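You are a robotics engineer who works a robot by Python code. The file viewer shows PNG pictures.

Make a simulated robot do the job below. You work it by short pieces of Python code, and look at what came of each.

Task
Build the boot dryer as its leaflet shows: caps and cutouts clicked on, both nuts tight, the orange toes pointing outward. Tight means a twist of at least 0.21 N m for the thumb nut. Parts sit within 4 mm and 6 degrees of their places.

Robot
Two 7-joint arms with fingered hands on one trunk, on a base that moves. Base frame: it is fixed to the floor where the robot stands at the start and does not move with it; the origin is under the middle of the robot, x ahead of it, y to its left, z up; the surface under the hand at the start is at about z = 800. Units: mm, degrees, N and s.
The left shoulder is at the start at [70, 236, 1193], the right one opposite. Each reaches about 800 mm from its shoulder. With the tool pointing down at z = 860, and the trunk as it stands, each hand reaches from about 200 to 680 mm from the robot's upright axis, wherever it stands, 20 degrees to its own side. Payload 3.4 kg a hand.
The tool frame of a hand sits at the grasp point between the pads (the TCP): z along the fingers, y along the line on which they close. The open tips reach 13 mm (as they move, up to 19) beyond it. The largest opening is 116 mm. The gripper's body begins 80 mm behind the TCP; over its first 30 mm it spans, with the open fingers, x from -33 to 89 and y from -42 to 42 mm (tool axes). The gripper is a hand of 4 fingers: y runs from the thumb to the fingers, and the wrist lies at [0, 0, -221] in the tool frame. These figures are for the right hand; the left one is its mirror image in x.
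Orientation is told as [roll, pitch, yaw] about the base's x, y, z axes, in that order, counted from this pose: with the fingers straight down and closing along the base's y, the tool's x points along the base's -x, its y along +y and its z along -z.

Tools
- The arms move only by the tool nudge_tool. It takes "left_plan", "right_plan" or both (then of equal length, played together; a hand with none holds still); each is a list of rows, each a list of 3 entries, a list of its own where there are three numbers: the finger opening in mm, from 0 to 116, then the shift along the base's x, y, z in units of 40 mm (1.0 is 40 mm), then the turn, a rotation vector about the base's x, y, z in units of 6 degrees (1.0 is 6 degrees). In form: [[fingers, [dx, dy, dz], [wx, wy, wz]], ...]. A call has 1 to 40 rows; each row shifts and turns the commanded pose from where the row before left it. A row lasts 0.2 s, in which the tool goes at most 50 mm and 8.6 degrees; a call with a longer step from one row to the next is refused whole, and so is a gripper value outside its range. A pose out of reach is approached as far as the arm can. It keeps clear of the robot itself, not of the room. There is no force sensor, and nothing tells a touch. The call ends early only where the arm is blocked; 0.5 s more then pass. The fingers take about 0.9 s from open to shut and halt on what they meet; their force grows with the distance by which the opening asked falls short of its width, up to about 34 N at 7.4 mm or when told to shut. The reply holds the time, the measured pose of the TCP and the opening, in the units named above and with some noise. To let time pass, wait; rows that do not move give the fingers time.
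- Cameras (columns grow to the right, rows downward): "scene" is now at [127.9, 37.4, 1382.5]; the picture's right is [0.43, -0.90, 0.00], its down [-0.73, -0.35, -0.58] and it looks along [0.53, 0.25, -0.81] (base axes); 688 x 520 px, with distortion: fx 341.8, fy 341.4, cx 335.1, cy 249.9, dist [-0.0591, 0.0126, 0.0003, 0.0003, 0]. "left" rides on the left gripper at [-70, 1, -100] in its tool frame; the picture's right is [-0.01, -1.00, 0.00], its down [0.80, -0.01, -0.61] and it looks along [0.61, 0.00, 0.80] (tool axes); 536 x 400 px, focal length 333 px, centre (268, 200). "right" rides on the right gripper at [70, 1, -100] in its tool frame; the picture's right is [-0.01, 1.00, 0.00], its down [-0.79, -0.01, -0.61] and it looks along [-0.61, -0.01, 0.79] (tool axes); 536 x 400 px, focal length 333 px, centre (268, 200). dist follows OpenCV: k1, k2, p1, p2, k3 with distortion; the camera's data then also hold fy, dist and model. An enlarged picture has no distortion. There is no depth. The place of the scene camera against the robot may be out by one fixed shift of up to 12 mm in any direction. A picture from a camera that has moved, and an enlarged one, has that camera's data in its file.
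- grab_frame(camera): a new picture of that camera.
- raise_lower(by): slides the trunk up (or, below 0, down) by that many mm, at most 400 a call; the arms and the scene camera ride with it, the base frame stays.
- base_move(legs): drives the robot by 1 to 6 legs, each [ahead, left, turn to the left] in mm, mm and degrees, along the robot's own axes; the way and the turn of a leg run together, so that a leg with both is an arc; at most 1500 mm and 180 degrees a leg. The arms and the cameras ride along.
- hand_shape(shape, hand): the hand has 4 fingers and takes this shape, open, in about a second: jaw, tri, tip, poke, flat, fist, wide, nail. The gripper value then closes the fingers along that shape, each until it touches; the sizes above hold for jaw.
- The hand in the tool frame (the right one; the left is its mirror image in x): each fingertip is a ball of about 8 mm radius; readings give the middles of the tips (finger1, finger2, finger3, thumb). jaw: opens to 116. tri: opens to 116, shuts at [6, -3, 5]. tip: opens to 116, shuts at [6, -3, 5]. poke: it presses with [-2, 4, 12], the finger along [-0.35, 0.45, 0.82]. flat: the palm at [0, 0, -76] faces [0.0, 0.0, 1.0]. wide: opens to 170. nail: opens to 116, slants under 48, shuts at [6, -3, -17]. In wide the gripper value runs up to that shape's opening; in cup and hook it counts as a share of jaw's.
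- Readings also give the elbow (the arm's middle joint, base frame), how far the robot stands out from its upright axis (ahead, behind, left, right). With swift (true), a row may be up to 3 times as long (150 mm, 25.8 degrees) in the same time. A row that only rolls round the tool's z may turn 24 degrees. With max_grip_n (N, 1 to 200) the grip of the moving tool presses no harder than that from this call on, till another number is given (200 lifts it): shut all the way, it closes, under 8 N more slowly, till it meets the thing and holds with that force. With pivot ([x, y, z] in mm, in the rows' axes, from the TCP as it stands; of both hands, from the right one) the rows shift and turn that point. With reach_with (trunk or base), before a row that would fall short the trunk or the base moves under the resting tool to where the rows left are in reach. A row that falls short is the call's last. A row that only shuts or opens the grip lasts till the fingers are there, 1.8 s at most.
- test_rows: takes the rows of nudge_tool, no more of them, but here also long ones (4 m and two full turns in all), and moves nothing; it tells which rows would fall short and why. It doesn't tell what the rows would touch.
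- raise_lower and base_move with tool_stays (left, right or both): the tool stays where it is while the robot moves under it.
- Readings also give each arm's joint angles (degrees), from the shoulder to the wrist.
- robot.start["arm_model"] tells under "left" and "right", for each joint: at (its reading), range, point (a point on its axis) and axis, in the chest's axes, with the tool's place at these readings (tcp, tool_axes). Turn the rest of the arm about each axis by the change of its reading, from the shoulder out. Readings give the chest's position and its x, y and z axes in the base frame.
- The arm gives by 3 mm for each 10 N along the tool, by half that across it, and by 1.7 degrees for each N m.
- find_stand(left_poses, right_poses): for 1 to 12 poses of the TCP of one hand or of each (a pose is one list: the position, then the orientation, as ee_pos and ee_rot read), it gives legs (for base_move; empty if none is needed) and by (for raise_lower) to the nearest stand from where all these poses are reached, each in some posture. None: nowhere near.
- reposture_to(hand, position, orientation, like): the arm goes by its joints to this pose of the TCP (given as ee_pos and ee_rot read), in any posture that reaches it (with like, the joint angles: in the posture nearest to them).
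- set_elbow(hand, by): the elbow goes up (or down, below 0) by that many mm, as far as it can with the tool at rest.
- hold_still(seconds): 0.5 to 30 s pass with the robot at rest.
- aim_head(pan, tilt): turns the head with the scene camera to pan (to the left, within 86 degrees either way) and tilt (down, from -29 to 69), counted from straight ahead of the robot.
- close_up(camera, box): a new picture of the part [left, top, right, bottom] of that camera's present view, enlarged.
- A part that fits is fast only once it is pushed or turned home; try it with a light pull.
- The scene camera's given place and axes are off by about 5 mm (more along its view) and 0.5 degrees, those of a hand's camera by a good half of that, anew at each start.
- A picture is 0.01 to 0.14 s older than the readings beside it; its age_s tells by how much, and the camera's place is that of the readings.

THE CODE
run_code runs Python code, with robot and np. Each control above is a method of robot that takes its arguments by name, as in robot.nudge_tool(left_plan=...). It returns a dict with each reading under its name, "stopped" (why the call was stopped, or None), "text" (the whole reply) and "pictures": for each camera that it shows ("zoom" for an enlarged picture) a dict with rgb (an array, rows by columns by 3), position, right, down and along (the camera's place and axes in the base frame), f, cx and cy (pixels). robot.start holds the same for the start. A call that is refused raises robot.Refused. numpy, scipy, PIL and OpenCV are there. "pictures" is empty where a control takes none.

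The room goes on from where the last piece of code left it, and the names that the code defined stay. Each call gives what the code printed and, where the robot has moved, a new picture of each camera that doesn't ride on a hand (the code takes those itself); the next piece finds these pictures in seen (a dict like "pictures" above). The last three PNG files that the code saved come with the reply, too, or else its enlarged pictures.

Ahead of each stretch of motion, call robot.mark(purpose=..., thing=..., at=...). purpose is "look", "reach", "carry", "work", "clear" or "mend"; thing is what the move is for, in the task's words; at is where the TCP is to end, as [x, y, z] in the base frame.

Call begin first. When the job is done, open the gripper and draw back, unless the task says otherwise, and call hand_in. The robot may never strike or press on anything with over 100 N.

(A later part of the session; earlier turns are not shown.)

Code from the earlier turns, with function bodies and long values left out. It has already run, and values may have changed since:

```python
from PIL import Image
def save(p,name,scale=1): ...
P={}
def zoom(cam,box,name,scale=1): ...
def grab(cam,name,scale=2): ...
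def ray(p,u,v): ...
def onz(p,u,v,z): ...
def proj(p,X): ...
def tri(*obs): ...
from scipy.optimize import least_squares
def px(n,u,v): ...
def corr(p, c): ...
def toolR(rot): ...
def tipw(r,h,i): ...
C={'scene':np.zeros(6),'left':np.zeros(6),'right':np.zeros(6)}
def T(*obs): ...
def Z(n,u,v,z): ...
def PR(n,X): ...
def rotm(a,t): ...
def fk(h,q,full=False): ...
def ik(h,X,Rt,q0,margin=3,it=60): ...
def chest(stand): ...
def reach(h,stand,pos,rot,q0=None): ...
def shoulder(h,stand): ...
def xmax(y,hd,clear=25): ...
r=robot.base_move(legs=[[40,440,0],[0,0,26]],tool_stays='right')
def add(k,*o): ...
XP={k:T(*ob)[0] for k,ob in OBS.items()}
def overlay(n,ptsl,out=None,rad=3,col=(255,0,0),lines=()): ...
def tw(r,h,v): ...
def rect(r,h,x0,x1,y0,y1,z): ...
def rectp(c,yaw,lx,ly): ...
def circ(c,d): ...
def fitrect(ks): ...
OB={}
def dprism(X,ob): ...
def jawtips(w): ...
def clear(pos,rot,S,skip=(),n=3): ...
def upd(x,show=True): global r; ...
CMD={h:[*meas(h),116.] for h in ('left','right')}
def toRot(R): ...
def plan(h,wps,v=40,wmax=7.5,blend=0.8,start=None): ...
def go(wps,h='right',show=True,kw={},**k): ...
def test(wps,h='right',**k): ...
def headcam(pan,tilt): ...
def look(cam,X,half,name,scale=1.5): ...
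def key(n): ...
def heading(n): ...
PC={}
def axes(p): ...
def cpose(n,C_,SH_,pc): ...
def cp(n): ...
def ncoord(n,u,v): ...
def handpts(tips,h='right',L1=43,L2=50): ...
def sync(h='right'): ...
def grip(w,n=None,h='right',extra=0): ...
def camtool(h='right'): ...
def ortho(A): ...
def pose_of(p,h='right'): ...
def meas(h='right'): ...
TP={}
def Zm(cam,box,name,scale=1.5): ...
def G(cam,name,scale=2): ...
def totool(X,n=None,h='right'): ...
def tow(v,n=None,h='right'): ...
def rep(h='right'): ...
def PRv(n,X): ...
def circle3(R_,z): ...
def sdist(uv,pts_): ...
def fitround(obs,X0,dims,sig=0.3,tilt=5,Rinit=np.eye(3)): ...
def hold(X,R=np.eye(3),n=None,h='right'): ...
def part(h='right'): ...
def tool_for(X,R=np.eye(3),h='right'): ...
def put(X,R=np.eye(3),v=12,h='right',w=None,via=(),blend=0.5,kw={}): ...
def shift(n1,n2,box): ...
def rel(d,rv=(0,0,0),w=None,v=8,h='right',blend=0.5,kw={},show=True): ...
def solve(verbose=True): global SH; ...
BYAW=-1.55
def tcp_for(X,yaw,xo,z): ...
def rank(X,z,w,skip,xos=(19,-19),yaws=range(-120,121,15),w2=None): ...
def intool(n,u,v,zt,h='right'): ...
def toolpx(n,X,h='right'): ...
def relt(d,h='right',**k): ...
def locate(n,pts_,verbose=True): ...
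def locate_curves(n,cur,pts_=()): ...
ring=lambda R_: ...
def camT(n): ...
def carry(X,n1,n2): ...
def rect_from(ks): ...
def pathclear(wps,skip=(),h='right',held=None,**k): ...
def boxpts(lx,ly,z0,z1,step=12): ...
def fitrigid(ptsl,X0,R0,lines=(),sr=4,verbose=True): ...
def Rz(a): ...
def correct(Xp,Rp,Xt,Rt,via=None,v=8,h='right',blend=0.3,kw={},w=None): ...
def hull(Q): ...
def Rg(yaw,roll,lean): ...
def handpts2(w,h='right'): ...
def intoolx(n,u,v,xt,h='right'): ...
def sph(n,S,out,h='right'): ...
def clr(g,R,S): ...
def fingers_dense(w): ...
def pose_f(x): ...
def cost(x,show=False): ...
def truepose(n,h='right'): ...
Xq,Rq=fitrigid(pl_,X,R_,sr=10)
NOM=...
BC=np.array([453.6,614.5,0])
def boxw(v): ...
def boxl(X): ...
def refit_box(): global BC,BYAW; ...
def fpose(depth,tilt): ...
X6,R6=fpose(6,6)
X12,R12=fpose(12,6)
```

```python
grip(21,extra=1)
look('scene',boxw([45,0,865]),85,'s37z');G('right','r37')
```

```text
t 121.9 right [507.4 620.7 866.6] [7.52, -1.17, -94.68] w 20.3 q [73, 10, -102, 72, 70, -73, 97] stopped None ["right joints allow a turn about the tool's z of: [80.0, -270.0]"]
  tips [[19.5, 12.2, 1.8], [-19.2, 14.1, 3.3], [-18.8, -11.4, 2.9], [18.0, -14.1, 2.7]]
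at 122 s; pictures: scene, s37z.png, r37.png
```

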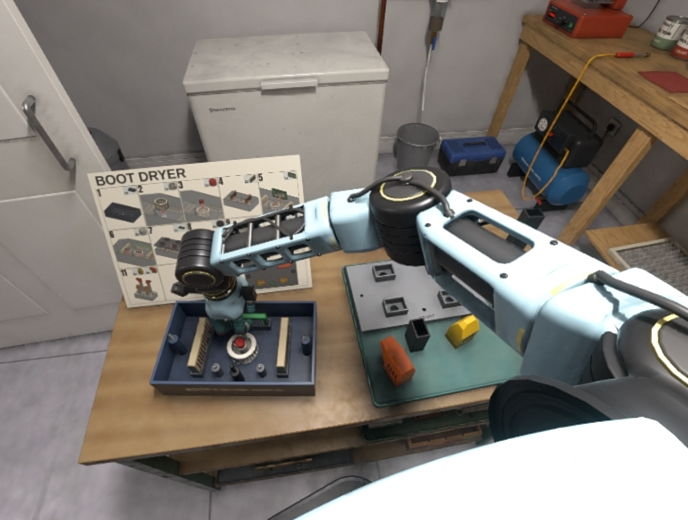

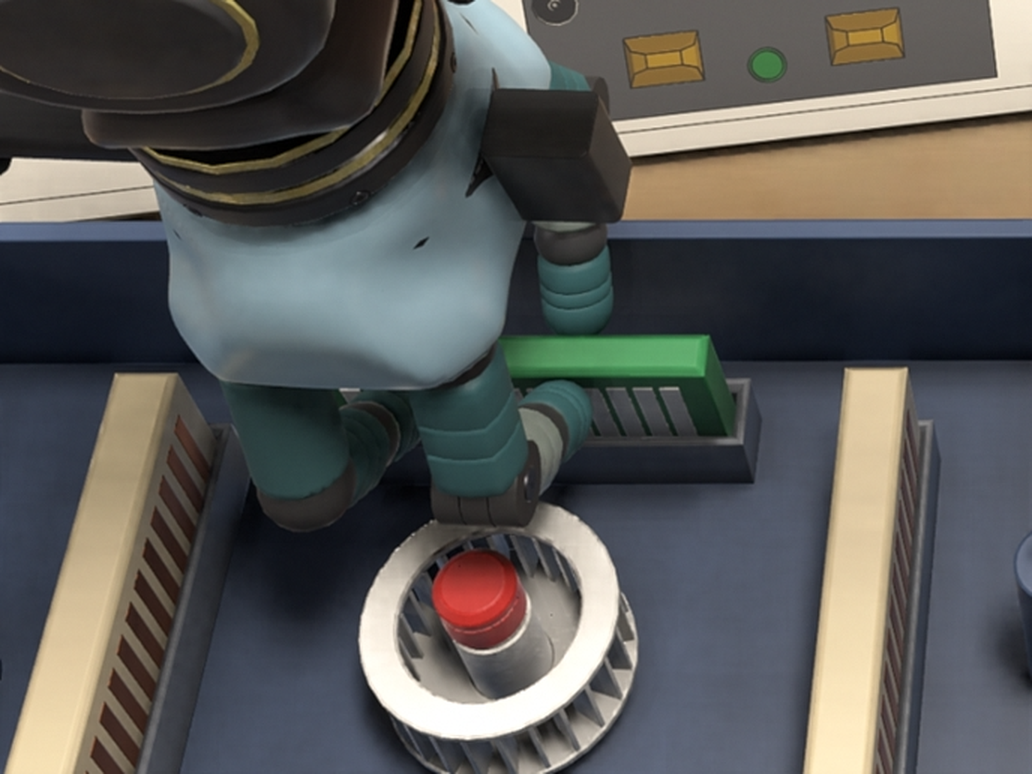

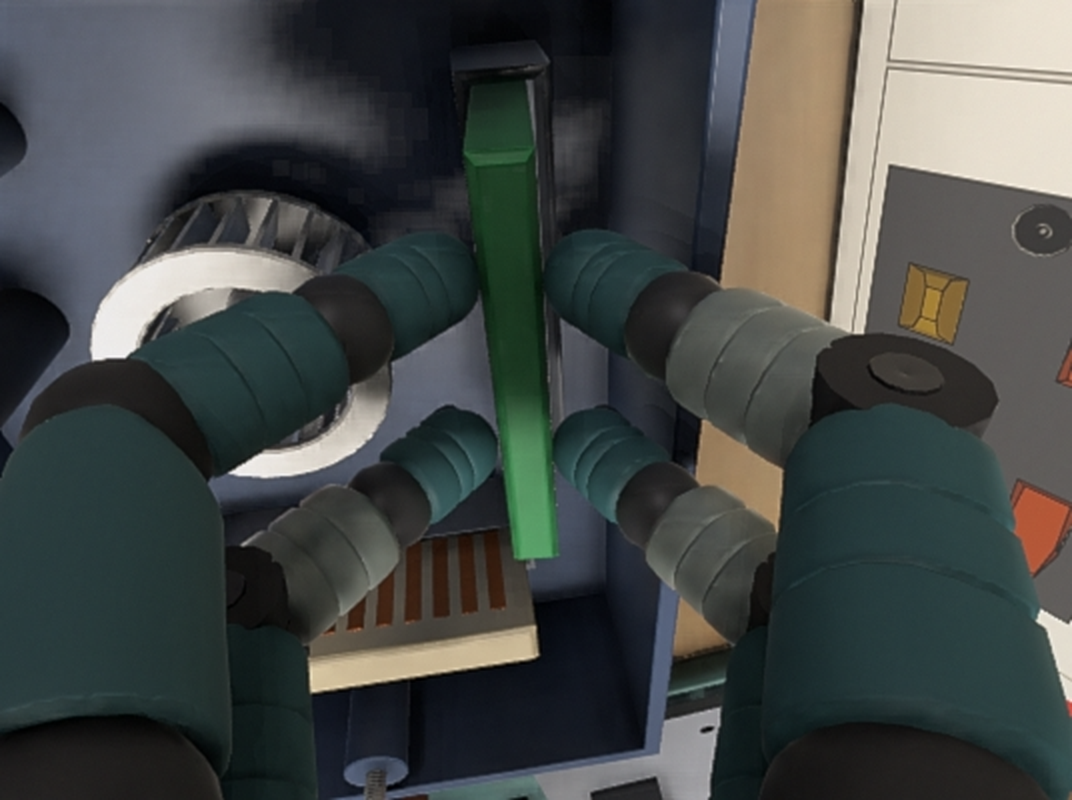

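```python
upd(robot.nudge_tool(right_plan=[[25,[-1/40,0,1/40],[0,0,0]],[28,[-1/40,0,2/40],[0,0,0]],[28,[0,0,0],[0,0,0]]],max_grip_n=200),False)
CMD['right'][0]=CMD['right'][0]+[-2,0,3];CMD['right'][2]=28;rep();print(r['right_fingertips'])
look('scene',boxw([45,0,865]),85,'s38z');G('right','r38')
```

```text
t 123.1 right [504.5 619.9 869.5] [7.58, -1.18, -94.62] w 27.6 q [74, 10, -103, 73, 71, -72, 98] stopped None ["right joints allow a turn about the tool's z of: [80.0, -270.0]"]
[[19.0, 20.1, 4.0], [-19.4, 21.7, 4.0], [-19.0, -20.7, 4.0], [17.7, -22.2, 4.6]]
at 123 s; pictures: scene, s38z.png, r38.png
```

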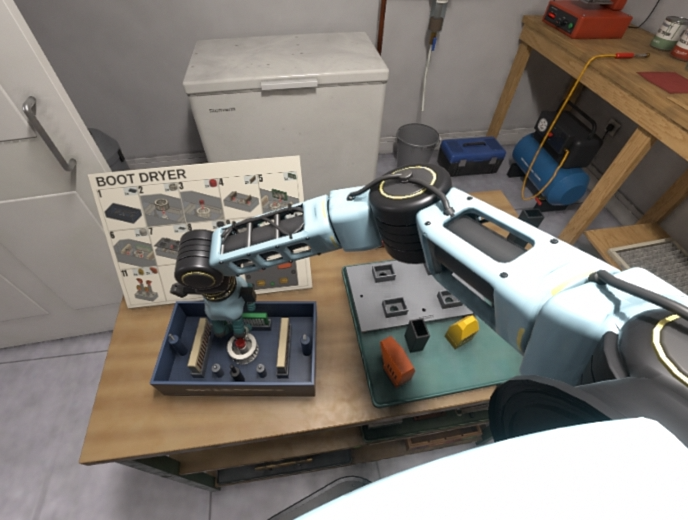

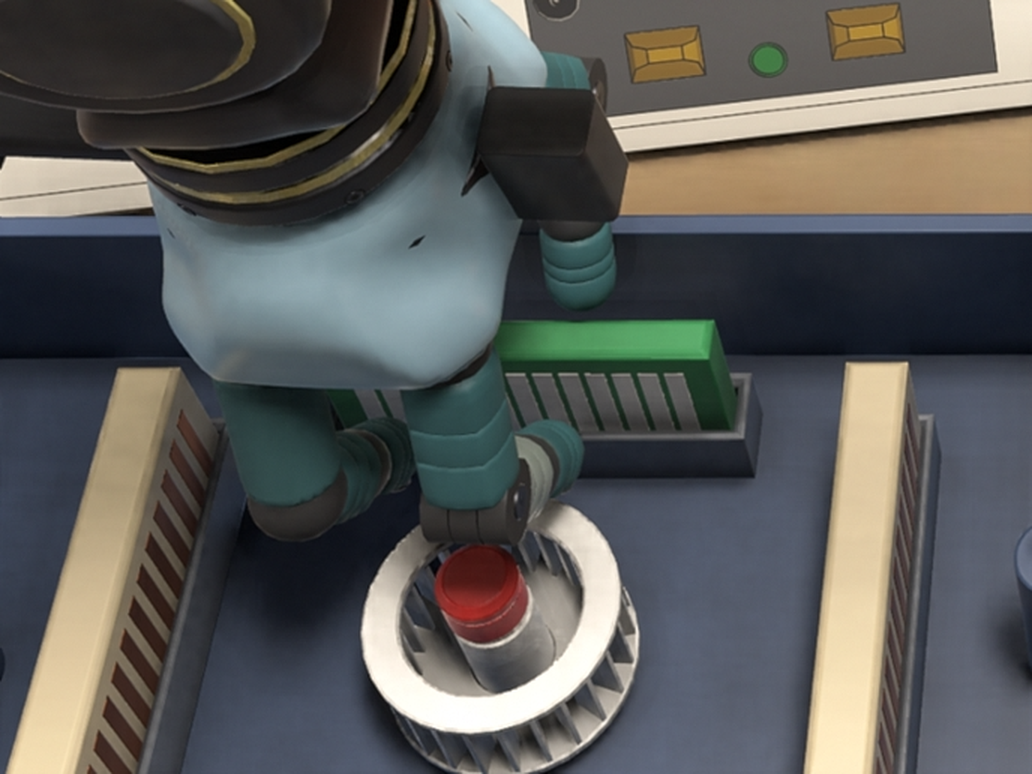

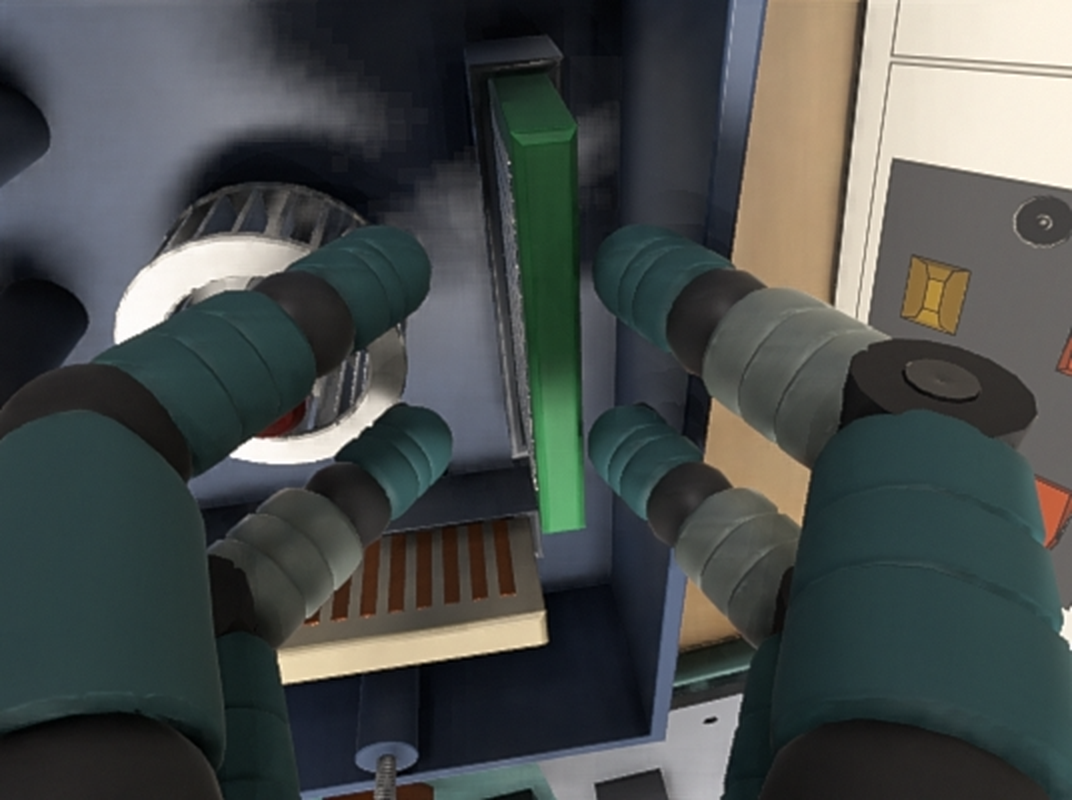

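```python
print(boxl(T(('s38z',713,320),('r38',585,529))[0]),boxl(T(('s38z',711,359),('r38',542,531))[0]))
OB['fan']=(circ(boxw([0,0,0]),56),819,846);OB['redon']=(circ(boxw([0,0,0]),18),846,861)
OB['wallF']=(rectp(boxw([-82.5,0,0]),BYAW,5,290),800,871);OB['wallB']=(rectp(boxw([82.5,0,0]),BYAW,5,290),800,871)
OB['wallL']=(rectp(boxw([0,142.5,0]),BYAW,170,5),800,871);OB['wallR']=(rectp(boxw([0,-142.5,0]),BYAW,170,5),800,871)
for s,nm in ((1,'L'),(-1,'R')):
    OB['post'+nm]=(circ(boxw([0,126*s,0]),18),810,871);OB['stud'+nm]=(circ(boxw([0,126*s,0]),6),871,889)
    OB['slot'+nm]=(rectp(boxw([0,82*s,0]),BYAW,107,21),810,833);OB['cpost'+nm]=(circ(boxw([-45,42*s,0]),16),810,845);OB['heat'+nm]=(rectp(boxw([0,82*s,0]),BYAW,100,14),813,863.5)
OB['postS']=(circ(boxw([-58,0,0]),18),810,862);OB['pinS']=(circ(boxw([-58,0,0]),7),862,887);OB['filtin']=(rectp(boxw([56,0,0]),BYAW,10,90),813,863.5)
for k in ('cut1','cut2','green','nut1'): print(k,XP[k])
def rank(X,z,w,skip,xos=(19,-19),yaws=range(-180,181,10),w2=None,top=6,lo=-3):
    o=[]
    for xo in xos:
        for yaw in yaws:
            c=clear(tcp_for(X,yaw,xo,z),[0,0,yaw],handpts2(w),skip=skip,n=2)
            if w2 is not None: c=sorted(c+clear(tcp_for(X,yaw,xo,z),[0,0,yaw],handpts2(w2),skip=skip,n=2))[:2]
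            if c[0][0]>lo: o.append((c[0][0],xo,yaw,c))
    for b in sorted(o,reverse=True)[:top]: print('  ',b)
for nm,X,z,sk in (('cut1',XP['cut1'],820,('cut1','floor')),('cut2',XP['cut2'],820,('cut2','floor')),('CL',boxw([-45,42,0]),858,('cpostL',)),('CR',boxw([-45,-42,0]),858,('cpostR',))):
    print(nm);rank(X,z,26,sk,xos=(19,),w2=8)
```

```text
[ 61.2 -44.  863.5] [ 51.6 -44.4 862.2]
cut1 [694.1  63.7 817.8]
cut2 [599.   74.1 818.4]
green [693.2  23.2 818.3]
nut1 [655.  -41.8 821.2]
cut1
   (4.6, 19, 30, [(4.6, 'green'), (8.5, 'green')])
   (2.4, 19, 40, [(2.4, 'lid'), (8.5, 'green')])
   (1.1, 19, 20, [(1.1, 'green'), (6.5, 'green')])
   (1.1, 19, -160, [(1.1, 'green'), (2.7, 't2')])
   (-1.3, 19, -20, [(-1.3, 'green'), (2.2, 't2')])
   (-1.5, 19, 160, [(-1.5, 'lid'), (-1.3, 'green')])
cut2
   (-1.2, 19, -40, [(-1.2, 'lid'), (0.5, 'sh1')])
CL
   (-1.0, 19, -40, [(-1.0, 'fan'), (-1.0, 'fan')])
   (-1.0, 19, -50, [(-1.0, 'fan'), (-1.0, 'fan')])
   (-2.9, 19, -30, [(-2.9, 'pinS'), (-1.0, 'fan')])
CR
   (-1.0, 19, 50, [(-1.0, 'fan'), (-1.0, 'fan')])
   (-1.0, 19, 40, [(-1.0, 'fan'), (-0.6, 'fan')])
   (-1.1, 19, 30, [(-1.1, 'pinS'), (-1.0, 'fan')])
   (-2.4, 19, 0, [(-2.4, 'heatR'), (-1.0, 'fan')])
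at 123 s; pictures: none, as the robot has not moved
```

```python
for z in (810,814,818): print(z,Z('s11z',300,217,z),Z('s11z',660,171,z),'|',Z('r11',445,440,z),Z('r11',660,402,z),'| right',Z('s11z',905,235,z),Z('s11z',1030,400,z),Z('r11',0,185,z),Z('r11',105,335,z))
```

```text
810 [710.5  98.8 810. ] [724.9  -6.1 810. ] | [720.4  37.  810. ] [706.8 113.9 810. ] | right [698.9 -63.9 810. ] [640.3 -71.7 810. ] [621.7 -74.9 810. ] [671. -67. 810.]
814 [706.8 101.2 814. ] [721.  -3. 814.] | [717.1  37.9 814. ] [703.7 113.1 814. ] | right [695.3 -60.4 814. ] [637.1 -68.1 814. ] [620.5 -71.6 814. ] [668.7 -63.8 814. ]
818 [703.1 103.5 818. ] [717.2   0.  818. ] | [713.7  38.7 818. ] [700.6 112.3 818. ] | right [691.7 -57.  818. ] [633.8 -64.6 818. ] [619.3 -68.3 818. ] [666.4 -60.7 818. ]
at 123 s; pictures: none, as the robot has not moved
```

```python
OB['rimB']=(rectp(np.array([716,33.])-2.5*Rz(7.7)[:2,0]+150*Rz(7.7)[:2,1],7.7,5,480),800,814.5)
OB['rimR']=(rectp(np.array([668.7,-64.])+2.5*Rz(7.7)[:2,1]-100*Rz(7.7)[:2,0],7.7,330,5),800,814.5)
OB['floor']=(OB['floor'][0],790,806.3)
for k,d in (('cut1',18),('cut2',18),('green',24),('nut1',28)): OB[k]=(circ(XP[k],d),806,XP[k][2]+.5)
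Q=np.array([XP[k][:2] for k in ('lidFL','lidFR','lidBR','lidBL')]);OB['lid']=(Q,806,824)
for k,ks in {'sh1':['sh1FL','sh1FR','sh1BR','sh1BL'],'sh2':['sh2FL','sh2FR','sh2BR','sh2BL'],'t1':['t1d','t1c','t1b','t1a']}.items():
    c,a,lx,ly=rect_from(ks);OB[k]=(rectp(c,a,40 if lx>ly else 27.3,27.3 if lx>ly else 40),807,c[2]+.5)
def pinch(X,zt,yaw,lean,xo=19):
    """tool pose with the chosen pair's middle at (X, zt); lean>0 lifts the idle pair"""
    R=toolR([0,0,yaw])@rotm([0,1,0],np.radians(-lean*np.sign(xo)))
    return np.array([X[0],X[1],zt])-R@[xo,0,5],R
g,R=pinch([0,0],0,0,10);print(g+R@[-19,0,5],g+R@[0,0,-221])
def rank2(X,zt,w,skip,xos=(19,),yaws=range(-180,180,6),leans=(0,10),w2=8,top=5):
    o=[];S1=fingers_dense(w);S2=fingers_dense(w2)
    for xo in xos:
      for lean in leans:
        for yaw in yaws:
            g,R=pinch(X,zt,yaw,lean,xo);near=[k for k in OB if k not in skip and dprism(g,OB[k])[0]<190]
            S=np.vstack([S1,S2]);W=g+S[:,:3]@R.T
            c=sorted((round(float((dprism(W,OB[k])-S[:,3]).min()),1),k) for k in near)[:3];o.append((c[0][0],xo,yaw,lean,c))
    for b in sorted(o,reverse=True)[:top]: print('  ',b)
for nm,X,z,sk in (('cut1',XP['cut1'],815,('cut1','floor')),('cut2',XP['cut2'],815,('cut2','floor')),('CL',boxw([-45,42,0]),854,('cpostL',)),('CR',boxw([-45,-42,0]),854,('cpostR',))):
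    print(nm);rank2(X,z,23,sk,leans=(0,10,18))
```

```text
[37.4  0.   6.6] [-20.5   0.  225.9]
cut1
   (0.8, 19, -162, 10, [(0.8, 'rimB'), (1.3, 'green'), (4.2, 't2')])
   (0.5, 19, -162, 18, [(0.5, 'rimB'), (1.8, 'green'), (6.4, 't2')])
   (0.4, 19, 18, 0, [(0.4, 'green'), (1.1, 'rimB'), (12.3, 'lid')])
   (0.4, 19, -162, 0, [(0.4, 'green'), (1.1, 'rimB'), (5.4, 't2')])
   (0.1, 19, -168, 18, [(0.1, 'green'), (2.5, 'rimB'), (7.3, 't2')])
cut2
   (-1.8, 19, -42, 0, [(-1.8, 'sh1'), (-0.6, 'lid'), (19.4, 'y1')])
   (-2.3, 19, -36, 0, [(-2.3, 'lid'), (2.5, 'sh1'), (22.2, 'y1')])
   (-3.9, 19, -30, 0, [(-3.9, 'lid'), (6.9, 'sh1'), (25.9, 'y1')])
   (-5.0, 19, -30, 10, [(-5.0, 'lid'), (-2.2, 'sh1'), (26.6, 'y1')])
   (-5.3, 19, 60, 18, [(-5.3, 'lid'), (-3.9, 'sh1'), (-2.1, 'y1t')])
CL
   (3.1, 19, -42, 10, [(3.1, 'heatL'), (3.4, 'pinS'), (3.9, 'wallF')])
   (1.8, 19, -36, 10, [(1.8, 'heatL'), (5.3, 'postS'), (6.0, 'wallF')])
   (0.9, 19, -42, 18, [(0.9, 'pinS'), (1.4, 'wallF'), (1.7, 'heatL')])
   (0.7, 19, -30, 10, [(0.7, 'heatL'), (2.9, 'pinS'), (3.5, 'postS')])
   (0.5, 19, -36, 18, [(0.5, 'heatL'), (3.2, 'wallF'), (4.8, 'pinS')])
CR
   (2.4, 19, 36, 10, [(2.4, 'heatR'), (4.9, 'wallF'), (5.6, 'pinS')])
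   (1.3, 19, 42, 10, [(1.3, 'pinS'), (2.9, 'wallF'), (3.9, 'heatR')])
   (1.2, 19, 30, 10, [(1.2, 'heatR'), (4.4, 'postS'), (4.8, 'pinS')])
   (1.1, 19, 36, 18, [(1.1, 'heatR'), (2.3, 'wallF'), (2.9, 'pinS')])
   (0.2, 19, 24, 10, [(0.2, 'heatR'), (0.9, 'pinS'), (2.7, 'postS')])
at 123 s; pictures: none, as the robot has not moved
```

```python
def pinch(X,zt,yaw,lean,xo=19,roll=0):
    R=toolR([0,0,yaw])@rotm([0,1,0],np.radians(-lean*np.sign(xo)))@rotm([1,0,0],np.radians(roll))
    return np.array([X[0],X[1],zt])-R@[xo,0,5],R
def pclear(X,zt,yaw,lean,w,skip,xo=19,roll=0,n=3,w2=None):
    g,R=pinch(X,zt,yaw,lean,xo,roll);S=fingers_dense(w)
    if w2: S=np.vstack([S,fingers_dense(w2)])
    W=g+S[:,:3]@R.T;near=[k for k in OB if k not in skip and dprism(g,OB[k])[0]<170]
    return sorted((round(float((dprism(W,OB[k])-S[:,3]).min()),1),k) for k in near)[:n]
o=[]
for yaw in range(-180,180,6):
    for lean in (0,5,24,30,36):
        for roll in (-4,0,4):
            c=pclear(XP['cut2'],815.3,yaw,lean,22,('cut2','floor'),roll=roll);o.append((c[0][0],yaw,lean,roll,c))
for b in sorted(o,reverse=True)[:10]: print(b)
for nm,X in (('L',boxw([-45,42,0])),('R',boxw([-45,-42,0]))):
  for lean in (0,5,30):
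    o=[(pclear(X,854.3,yaw,lean,23,('cpost'+nm,),w2=8),yaw) for yaw in range(-180,180,6)];print(nm,lean,sorted(o,reverse=True)[:3])
```

```text
(-0.9, -36, 0, -4, [(-0.9, 'lid'), (1.7, 'sh1'), (19.6, 'y1')])
(-1.3, 42, 24, -4, [(-1.3, 'lid'), (0.4, 'sh1'), (13.3, 'y1t')])
(-1.3, -42, 0, 4, [(-1.3, 'lid'), (-0.4, 'sh1'), (22.8, 'y1')])
(-1.7, -42, 0, 0, [(-1.7, 'sh1'), (-0.2, 'lid'), (19.7, 'y1')])
(-1.9, -36, 5, -4, [(-1.9, 'sh1'), (-1.5, 'lid'), (20.3, 'y1')])
(-1.9, -36, 0, 0, [(-1.9, 'lid'), (2.6, 'sh1'), (22.5, 'y1')])
(-2.0, 48, 24, 0, [(-2.0, 'sh1'), (-1.2, 'lid'), (10.9, 'y1t')])
(-2.4, -30, 0, -4, [(-2.4, 'lid'), (6.4, 'sh1'), (23.2, 'y1')])
(-2.5, 48, 24, 4, [(-2.5, 'lid'), (-0.9, 'sh1'), (17.7, 'y1t')])
(-2.6, 42, 24, 0, [(-2.6, 'lid'), (1.6, 'sh1'), (20.0, 'y1t')])
L 0 [([(0.3, 'fan'), (4.9, 'heatL'), (5.0, 'pinS')], -42), ([(0.3, 'fan'), (3.9, 'pinS'), (4.1, 'postS')], -48), ([(0.3, 'fan'), (1.2, 'pinS'), (3.3, 'heatL')], -36)]
L 5 [([(3.6, 'fan'), (4.1, 'heatL'), (5.4, 'wallF')], -42), ([(2.6, 'heatL'), (3.6, 'fan'), (4.0, 'pinS')], -36), ([(1.3, 'pinS'), (3.4, 'wallF'), (3.6, 'fan')], -48)]
L 30 [([(-0.1, 'wallF'), (1.8, 'heatL'), (2.0, 'pinS')], 30), ([(-0.7, 'wallF'), (4.5, 'pinS'), (5.3, 'postS')], -108), ([(-1.3, 'wallF'), (1.8, 'heatL'), (8.9, 'pinS')], 102)]
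R 0 [([(0.3, 'fan'), (5.7, 'heatR'), (5.7, 'wallF')], 42), ([(0.3, 'fan'), (3.0, 'pinS'), (4.0, 'heatR')], 36), ([(0.3, 'fan'), (2.0, 'pinS'), (2.1, 'postS')], 48)]
R 5 [([(3.6, 'fan'), (3.6, 'pinS'), (4.4, 'wallF')], 42), ([(3.3, 'heatR'), (3.6, 'fan'), (5.8, 'postS')], 36), ([(2.0, 'heatR'), (2.0, 'pinS'), (3.6, 'fan')], 30)]
R 30 [([(-0.0, 'pinS'), (0.7, 'wallF'), (1.8, 'heatR')], -30), ([(-0.7, 'wallF'), (1.8, 'heatR'), (7.0, 'pinS')], -108), ([(-1.0, 'wallF'), (1.8, 'heatR'), (4.1, 'pinS')], -36)]
at 123 s; pictures: none, as the robot has not moved
```

```python
gC,RC=pinch(XP['cut2'],815.3,-39,0)
p=CMD['right'][0]
wp=[(p+[-4,0,50],None,28,20),([520,520,945],None,26),(gC+[-5,25,105],RC,22),(gC+[0,0,60],None,22,25),(gC+[0,0,32],None,22,15)]
print(pathclear(wp,skip=('filtin',)))
robot.mark(purpose='reach',thing='cutout',at=list(gC))
go(wp);print(r['right_fingertips'])
G('right','r40');look('right',XP['cut2'],50,'r40z');look('scene',XP['cut2']+[0,0,20],60,'s40z')
```

```text
(-0.3, 'wallB', 0)
t 129.0 right [615.   59.7 851.7] [0.12, 0.61, -39.01] w 24.4 q [73, 82, -110, 74, 100, -54, -38] stopped None ["right joints allow a turn about the tool's z of: [210.0, -130.0]"]
  err [ 1.2 -2.5 -0.6] rows 24
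[[19.2, 19.6, 5.5], [-18.8, 18.9, 4.3], [-19.3, -20.1, 4.2], [17.7, -20.2, 5.1]]
at 129 s; pictures: scene, r40.png, r40z.png, s40z.png
```

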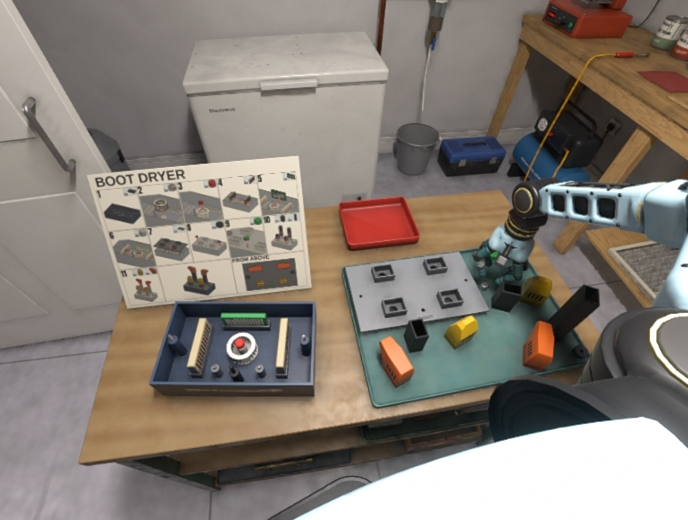

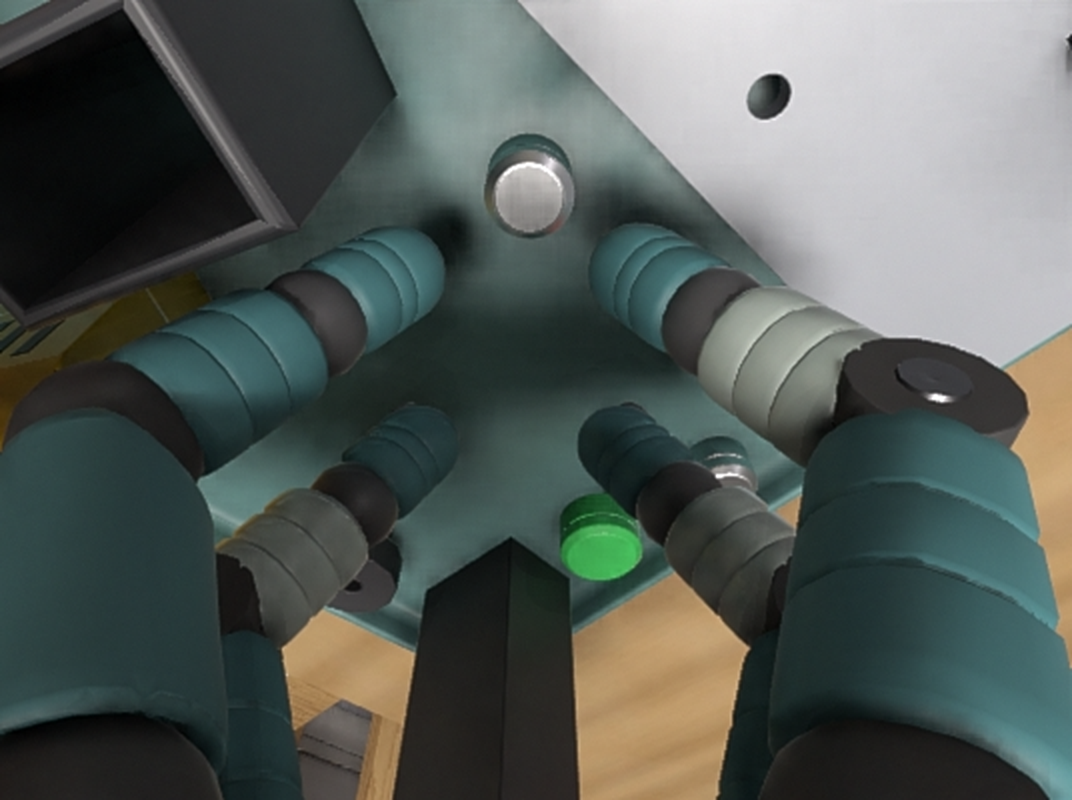

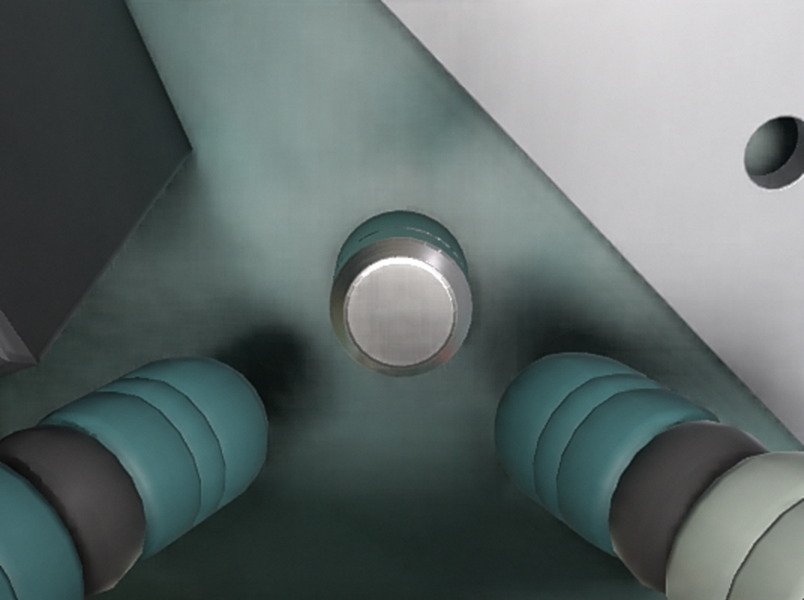

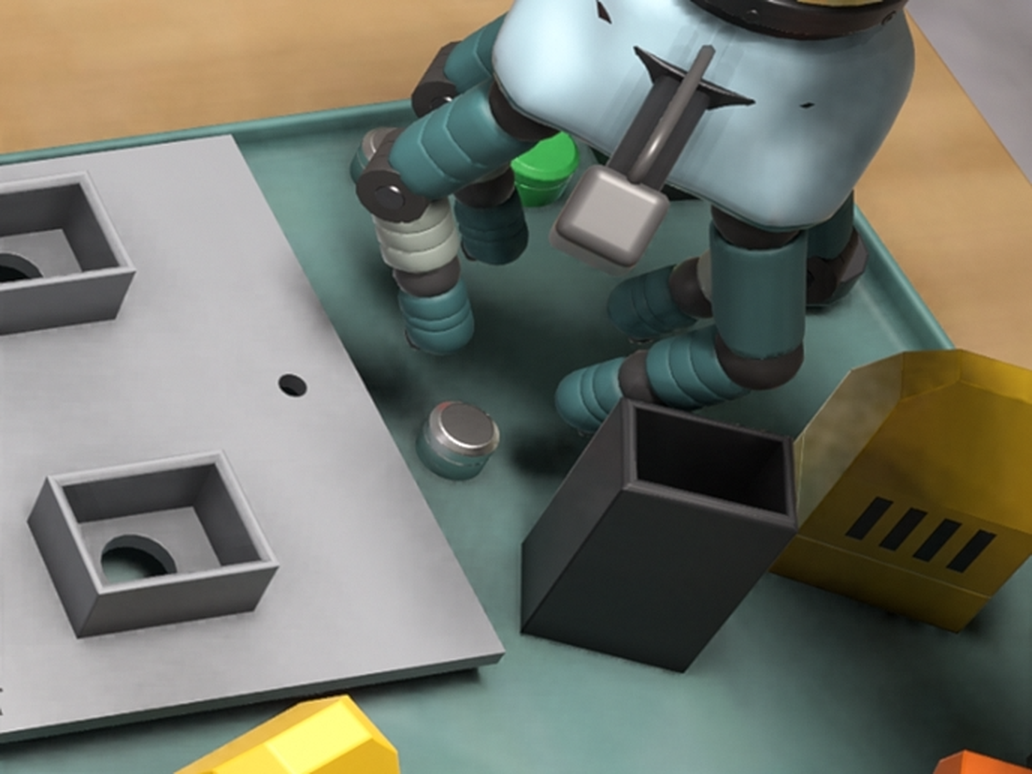

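```python
for k,(u,v) in {'holeR':(769,97),'sh1BL':(298,229),'sh1BR':(24,326),'sh1BL0':(396,94),'green':(601,552)}.items(): add(k,('r40',u,v))
add('cut2',('r40z',401,312),('s40z',464,423))
for k,(u,v) in {'holeR':(292,384),'sh1BL':(622,398),'sh1BR':(793,437),'sh1FR':(798,531),'sh1FL':(623,487),'sh1FL0':(521,632),'sh1BL0':(522,545),'lidFR':(505,653),'lidBR':(231,135),'sFR_FL':(100,594),'sFR_FR':(279,565),'sFR_BR':(221,451),'sFR_BL':(47,477)}.items(): add(k,('s40z',u,v))
solve(False);print(PC[key('r40')],XP['cut2'],XP['sh1BL'],XP['sh1BR'],XP['sh1FR'],XP['sh1FL'])
obs=[('r40z','Rt',0,[(347,312),(455,312),(401,258),(401,365)]),('r40z','Ro','zc',[(330,305),(472,305),(401,377),(401,237)]),('r40z','Ro','zb',[(401,210),(355,230),(447,230)]),('s40z',0,0,[(464,423)]),('s40z','Ro','zb',[(457,479),(417,443)])]
Xc,_=fitround(obs,XP['cut2'],{'Ro':(9,.2),'Rt':(7,1),'zb':(-13,2),'zc':(-2.1,.5)},tilt=0.1)
pt,Rt=truepose('r40');ct=Rt.T@(Xc-pt);print(ct)
tipc=(intool('r40z',268,430,5)+intool('r40z',496,428,5))/2;print(tipc,intool('r40z',268,430,5),intool('r40z',496,428,5))
```

```text
[ 0.  -1.2 -0.2 -0.   0.  -0. ] [599.1  73.9 818.4] [569.6  63.6 874. ] [556.   26.6 874.2] [530.3  35.8 874.4] [543.4  72.8 874.2]
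pos [598.98, 73.92, 819.28] tilt [-0.0, -0.0] {'Ro': 8.91, 'Rt': 6.74, 'zb': -12.8, 'zc': -1.62} sd [0.37, 0.32, 1.33, 0.1, 0.1] rms 0.4
[20.   0.8 32.1]
[17.7 -1.1  5. ] [ 17.6 -13.1   5. ] [17.7 10.9  5. ]
at 129 s; pictures: none, as the robot has not moved
```

```python
def tipfit(n,pp,y0,h='right',z=5,R_=7.8,x0=19):
    p,R=TP[n][h];q=corr(P[n],C[h]);rs=[ray(q,*px(n,u,v)) for u,v in pp];rs=[(R.T@(o-p),R.T@d) for o,d in rs]
    f=lambda x:[np.linalg.norm(np.cross(np.array([x[0],x[1],z])-o,d))-R_ for o,d in rs]
    s=least_squares(f,[x0,y0]);return s.x,np.round(s.fun,2)
a=tipfit('r40z',[(496,428),(575,353),(517,377),(507,468)],19);b=tipfit('r40z',[(268,430),(197,358),(248,380),(258,468)],-19);print(a,b)
TIP=np.array([(a[0][0]+b[0][0])/2,(a[0][1]+b[0][1])/2]);print(TIP)
for k,ks in {'sh1':['sh1FL','sh1FR','sh1BR','sh1BL']}.items(): OB[k]=(np.array([XP[q][:2] for q in ks]),807,874.8)
OB['lid']=(np.array([XP[k][:2] for k in ('lidFL','lidFR','lidBR','lidBL')]),806,823.8)
for yaw in (-36,-39,-42):
  for dy in (0,-0.6): print(yaw,dy,pclear(Xc+toolR([0,0,yaw])@[0,dy,0],815.3,yaw,0,22,('cut2','floor')))
```

```text
(array([17.6, 18.8]), array([ 0. , -0.1,  0. , -0.1])) (array([ 17.4, -21. ]), array([ 0. , -0.2,  0.2, -0.1]))
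[17.5 -1.1]
-36 0 [(-1.8, 'lid'), (2.4, 'sh1'), (22.3, 'y1')]
-36 -0.6 [(-1.5, 'lid'), (2.2, 'sh1'), (21.7, 'y1')]
-39 0 [(-1.0, 'lid'), (0.2, 'sh1'), (20.9, 'y1')]
-39 -0.6 [(-0.7, 'lid'), (0.0, 'sh1'), (20.3, 'y1')]
-42 0 [(-1.9, 'sh1'), (-0.1, 'lid'), (19.5, 'y1')]
-42 -0.6 [(-2.1, 'sh1'), (0.2, 'lid'), (19.0, 'y1')]
at 129 s; pictures: none, as the robot has not moved
```

```python
p,R,_=CMD['right'];d=R@np.array([ct[0]-TIP[0],ct[1]-TIP[1]-0.5,0])
go([(p+d+[0,0,-4],None,19.5,5),(p+d+[0,0,-30.8],None,19.5,7)],blend=0.3);print(r['right_fingertips'])
look('right',tow([19,0,3]),35,'r41z');look('scene',XP['cut2']+[0,0,20],60,'s41z')
print(toolpx('r41z',[*TIP,1.3]))
```

```text
t 130.8 right [613.5  63.5 820.7] [0.03, 0.55, -38.96] w 18.2 q [68, 78, -111, 69, 104, -49, -40] stopped None ["right joints allow a turn about the tool's z of: [210.0, -130.0]"]
  err [ 0.8 -1.3 -0.8] rows 7
[[18.9, 16.9, 3.8], [-19.0, 17.0, 4.8], [-18.4, -17.2, 4.7], [18.0, -17.5, 4.0]]
[390.2 324.2]
at 131 s; pictures: scene, r41z.png, s41z.png
```

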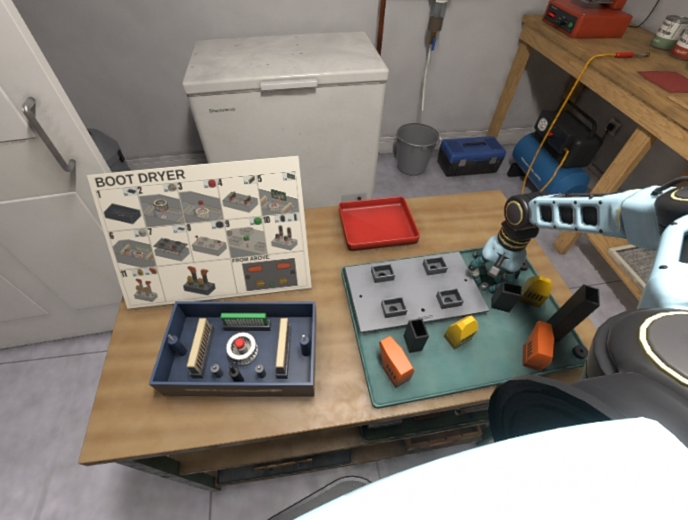

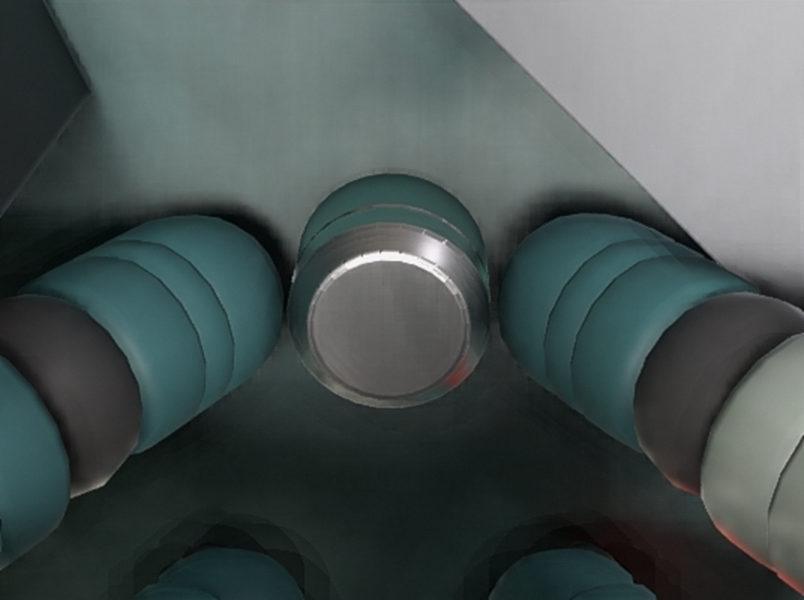

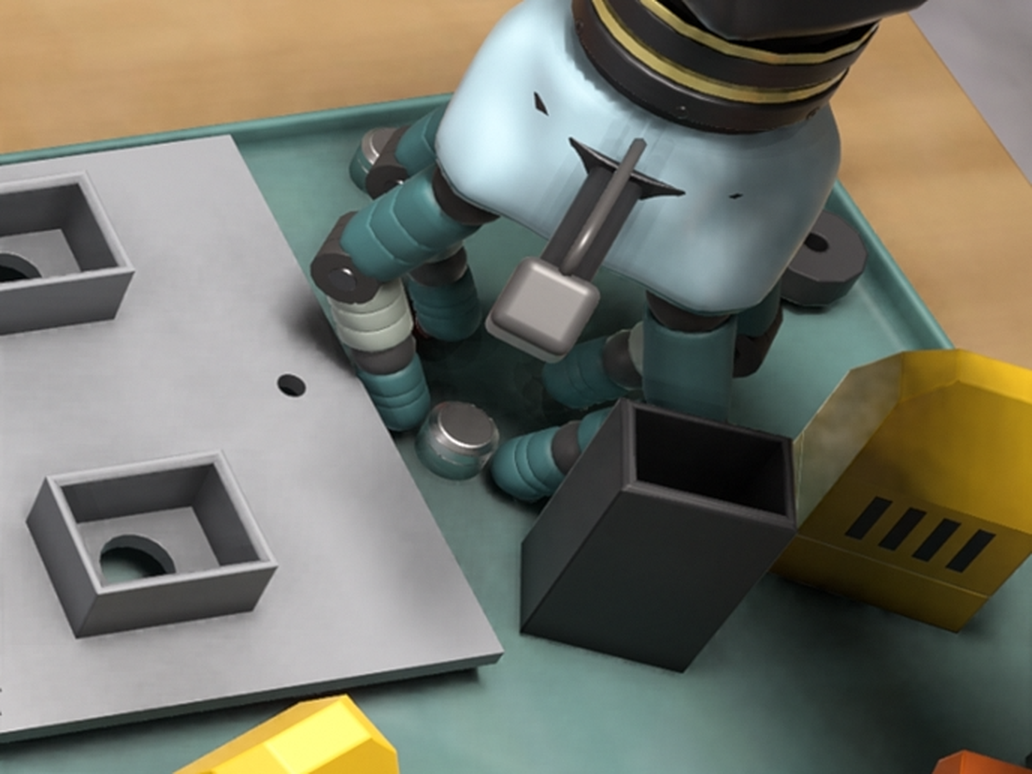

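```python
grip(8,14)
look('right',tow([19,0,3]),25,'r42c')
del OB['cut2']
gP,RP=pinch(boxw([-45,42,0]),888,-42,0,17.5);p=CMD['right'][0]
wp=[(p+[0,0,50],None,None,14),(p+[-5,25,110],None,None,30),([440,560,940],RP,None),(gP+[0,-6,25],None,None,30),(gP,None,None,15)]
print(pathclear(wp,skip=('floor',)))
robot.mark(purpose='carry',thing='cutout',at=list(gP-[0,0,34]))
go(wp);print(r['right_fingertips'])
G('right','r43');look('right',tow([19,0,18]),35,'r43c');look('scene',boxw([-35,35,870]),55,'s43z')
```

```text
t 131.9 right [613.5  63.4 818.1] [0.0, 0.54, -38.95] w 13.0 q [68, 78, -111, 69, 104, -49, -40] stopped None ["right joints allow a turn about the tool's z of: [210.0, -130.0]"]
  tips [[18.9, 14.6, 4.1], [-18.9, 5.9, 1.7], [-19.3, -4.8, 1.2], [18.0, -13.2, 4.1]]
(-0.2, 'sh1', 0)
t 138.5 right [425.4 644.2 893.5] [0.05, 0.49, -41.74] w 12.7 q [77, 9, -103, 81, 79, -73, 52] stopped None ["right joints allow a turn about the tool's z of: [120.0, -220.0]"]
  err [ 1.4 -1.8  0.5] rows 26
[[19.4, 14.0, 4.5], [-18.9, 5.9, 1.7], [-19.3, -4.8, 1.2], [18.1, -14.7, 3.8]]
at 139 s; pictures: scene, r43.png, r43c.png, s43z.png
```

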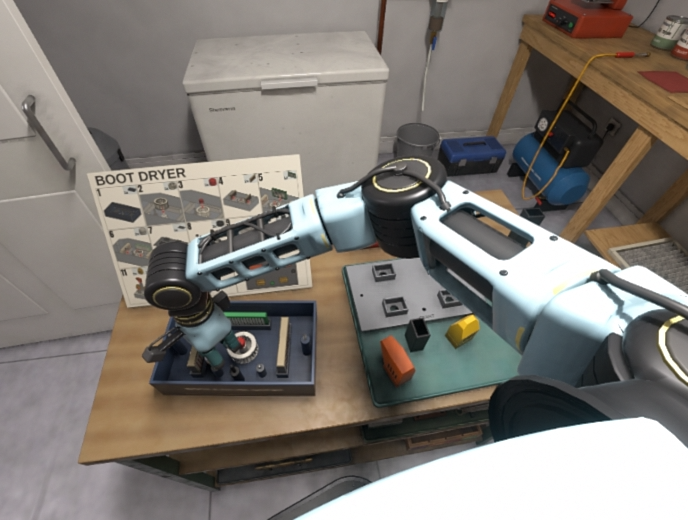

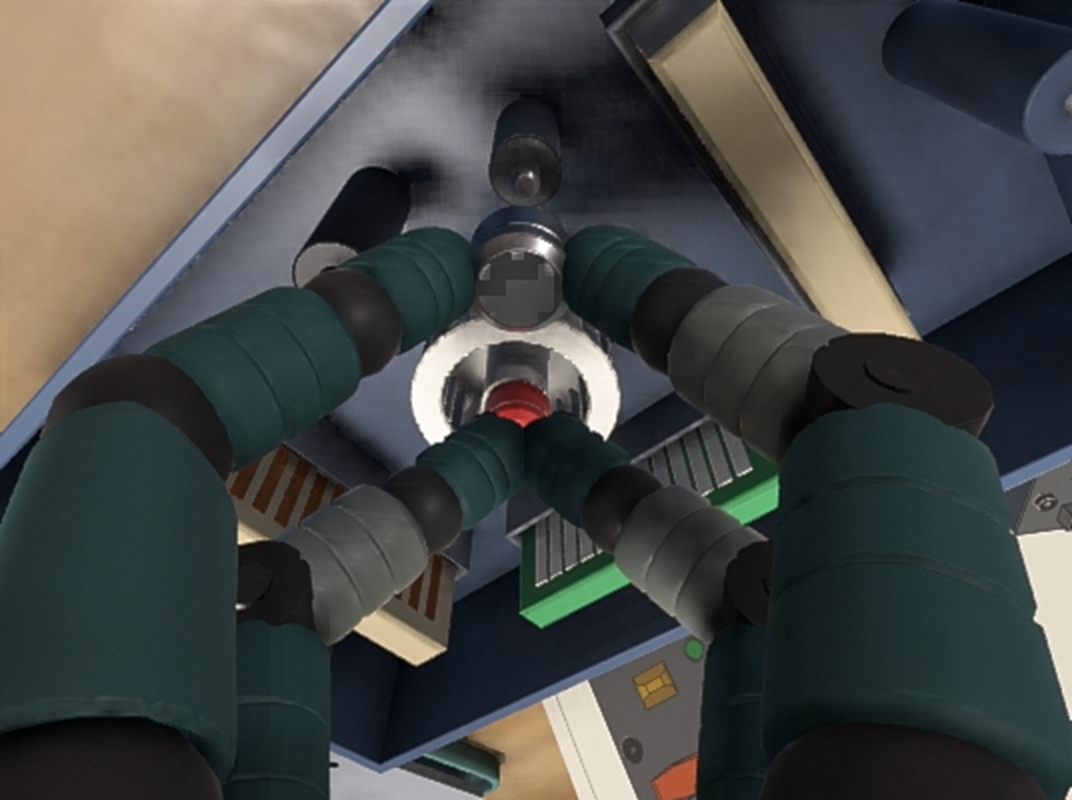

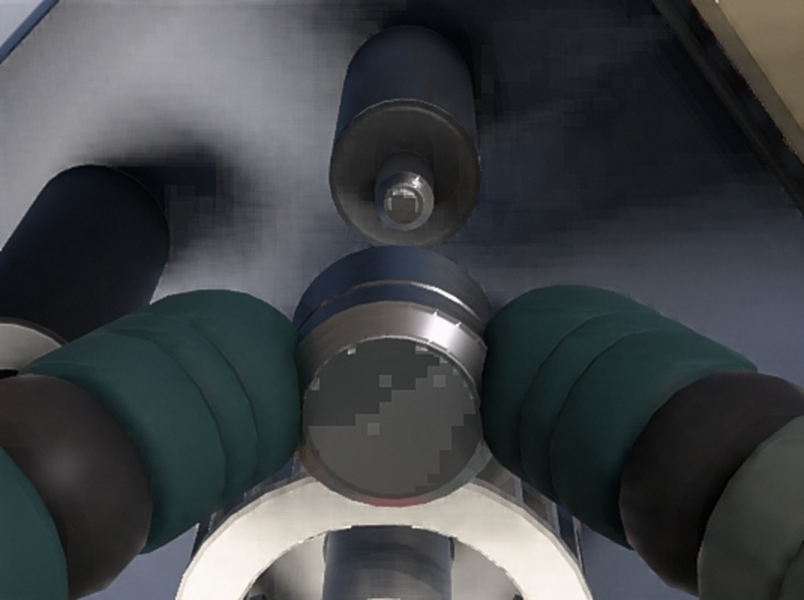

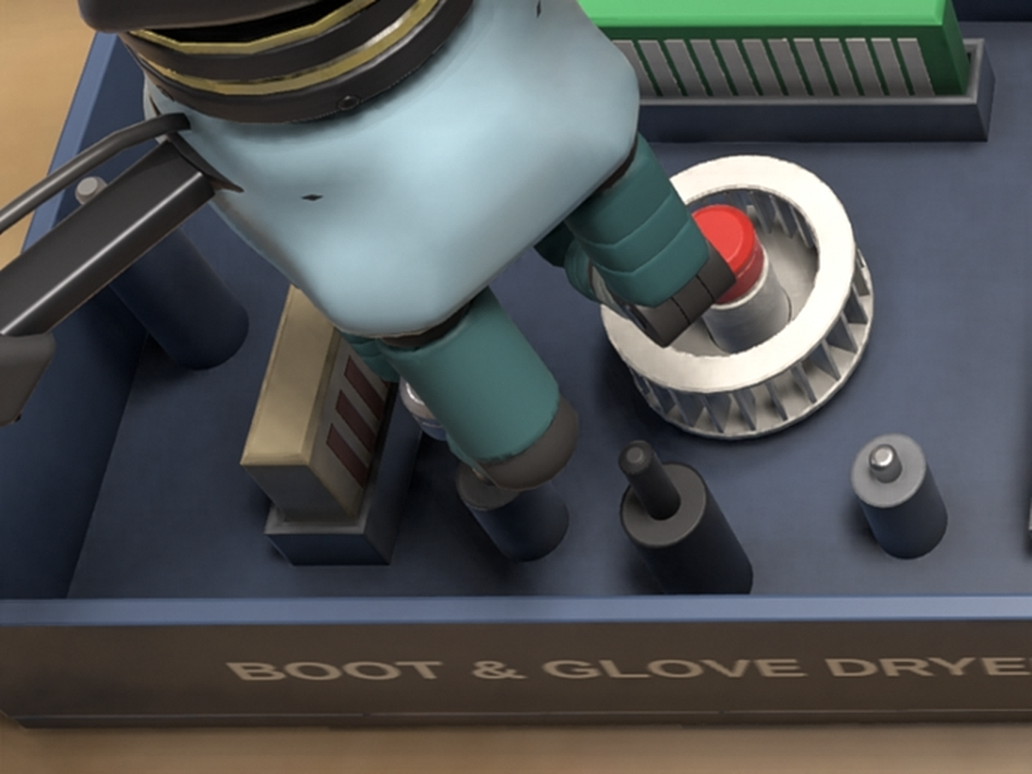

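```python
PCL=boxw([-45,42,852.8])
locate_curves('r43',[('r43c',circle3(8,0)+boxw([-45,42,844.8]),[(329,175),(481,175),(405,99)])],[('r43c',PCL,402,205),('r43',boxw([-53.5,71.4,833.1]),602,16),('r43',boxw([85,-145,870.8]),381,773),('r43',boxw([61.2,-44.2,862.5]),541,628),('r43',boxw([47.4,-48.6,833.1]),507,535),('r43',boxw([53.5,-71.4,833.1]),468,574)])
obs=[('r43c','Rt',0,[(303,415),(479,415),(391,337),(391,497)]),('r43c','Ro','zc',[(391,506),(393,302),(330,320),(455,320)]),('r43c','Ro','zb',[(394,246),(320,278),(467,278)]),('s43z','Ro','zb',[(425,435),(441,441)]),('s43z','Ro','zc',[(400,388)])]
Xc,Rc=fitround(obs,tow([17.5,-1,1]),{'Ro':(9,.05),'Rt':(7.0,.3),'zb':(-13,.2),'zc':(-2.0,.2)},tilt=4)
pt,Rt=truepose('r43');print(Rt.T@(Xc-pt),boxl(Xc+Rc@[0,0,-13]))
overlay('r43c',[PCL],lines=[circle3(a,b)@Rc.T+Xc for a,b in ((7,0),(9,-2),(9,-13))]+[(circle3(8,0)+boxw([-45,42,844.8]),(0,255,0))])
overlay('s43z',[XP['pinS'],XP['pinCR'],XP['studL']],lines=[circle3(a,b)@Rc.T+Xc for a,b in ((7,0),(9,-2),(9,-13))]+[(circle3(8,0)+boxw([-45,42,844.8]),(0,255,0))])
Image.open('r42c.png').save('r42c.png')
```

```text
cam r43 [0.76, -0.15, 0.36, -0.06, -0.06, 0.1] res [-0.7, 0.7, 0.1, 1.0, -0.8, 3.0, 12.3, -0.3, 1.0, -0.3, -3.6, -2.1, 1.6, 1.1, -0.5]
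pos [412.91, 655.21, 893.44] tilt [0.18, 0.09] {'Ro': 8.96, 'Rt': 6.92, 'zb': -12.98, 'zc': -1.92} sd [0.28, 0.27, 0.76, 1.01, 1.03] rms 0.7
[16.8 -0.7 -0.1] [-43.   39.6 880.4]
at 139 s; pictures: r43c.png, s43z.png, r42c.png
```

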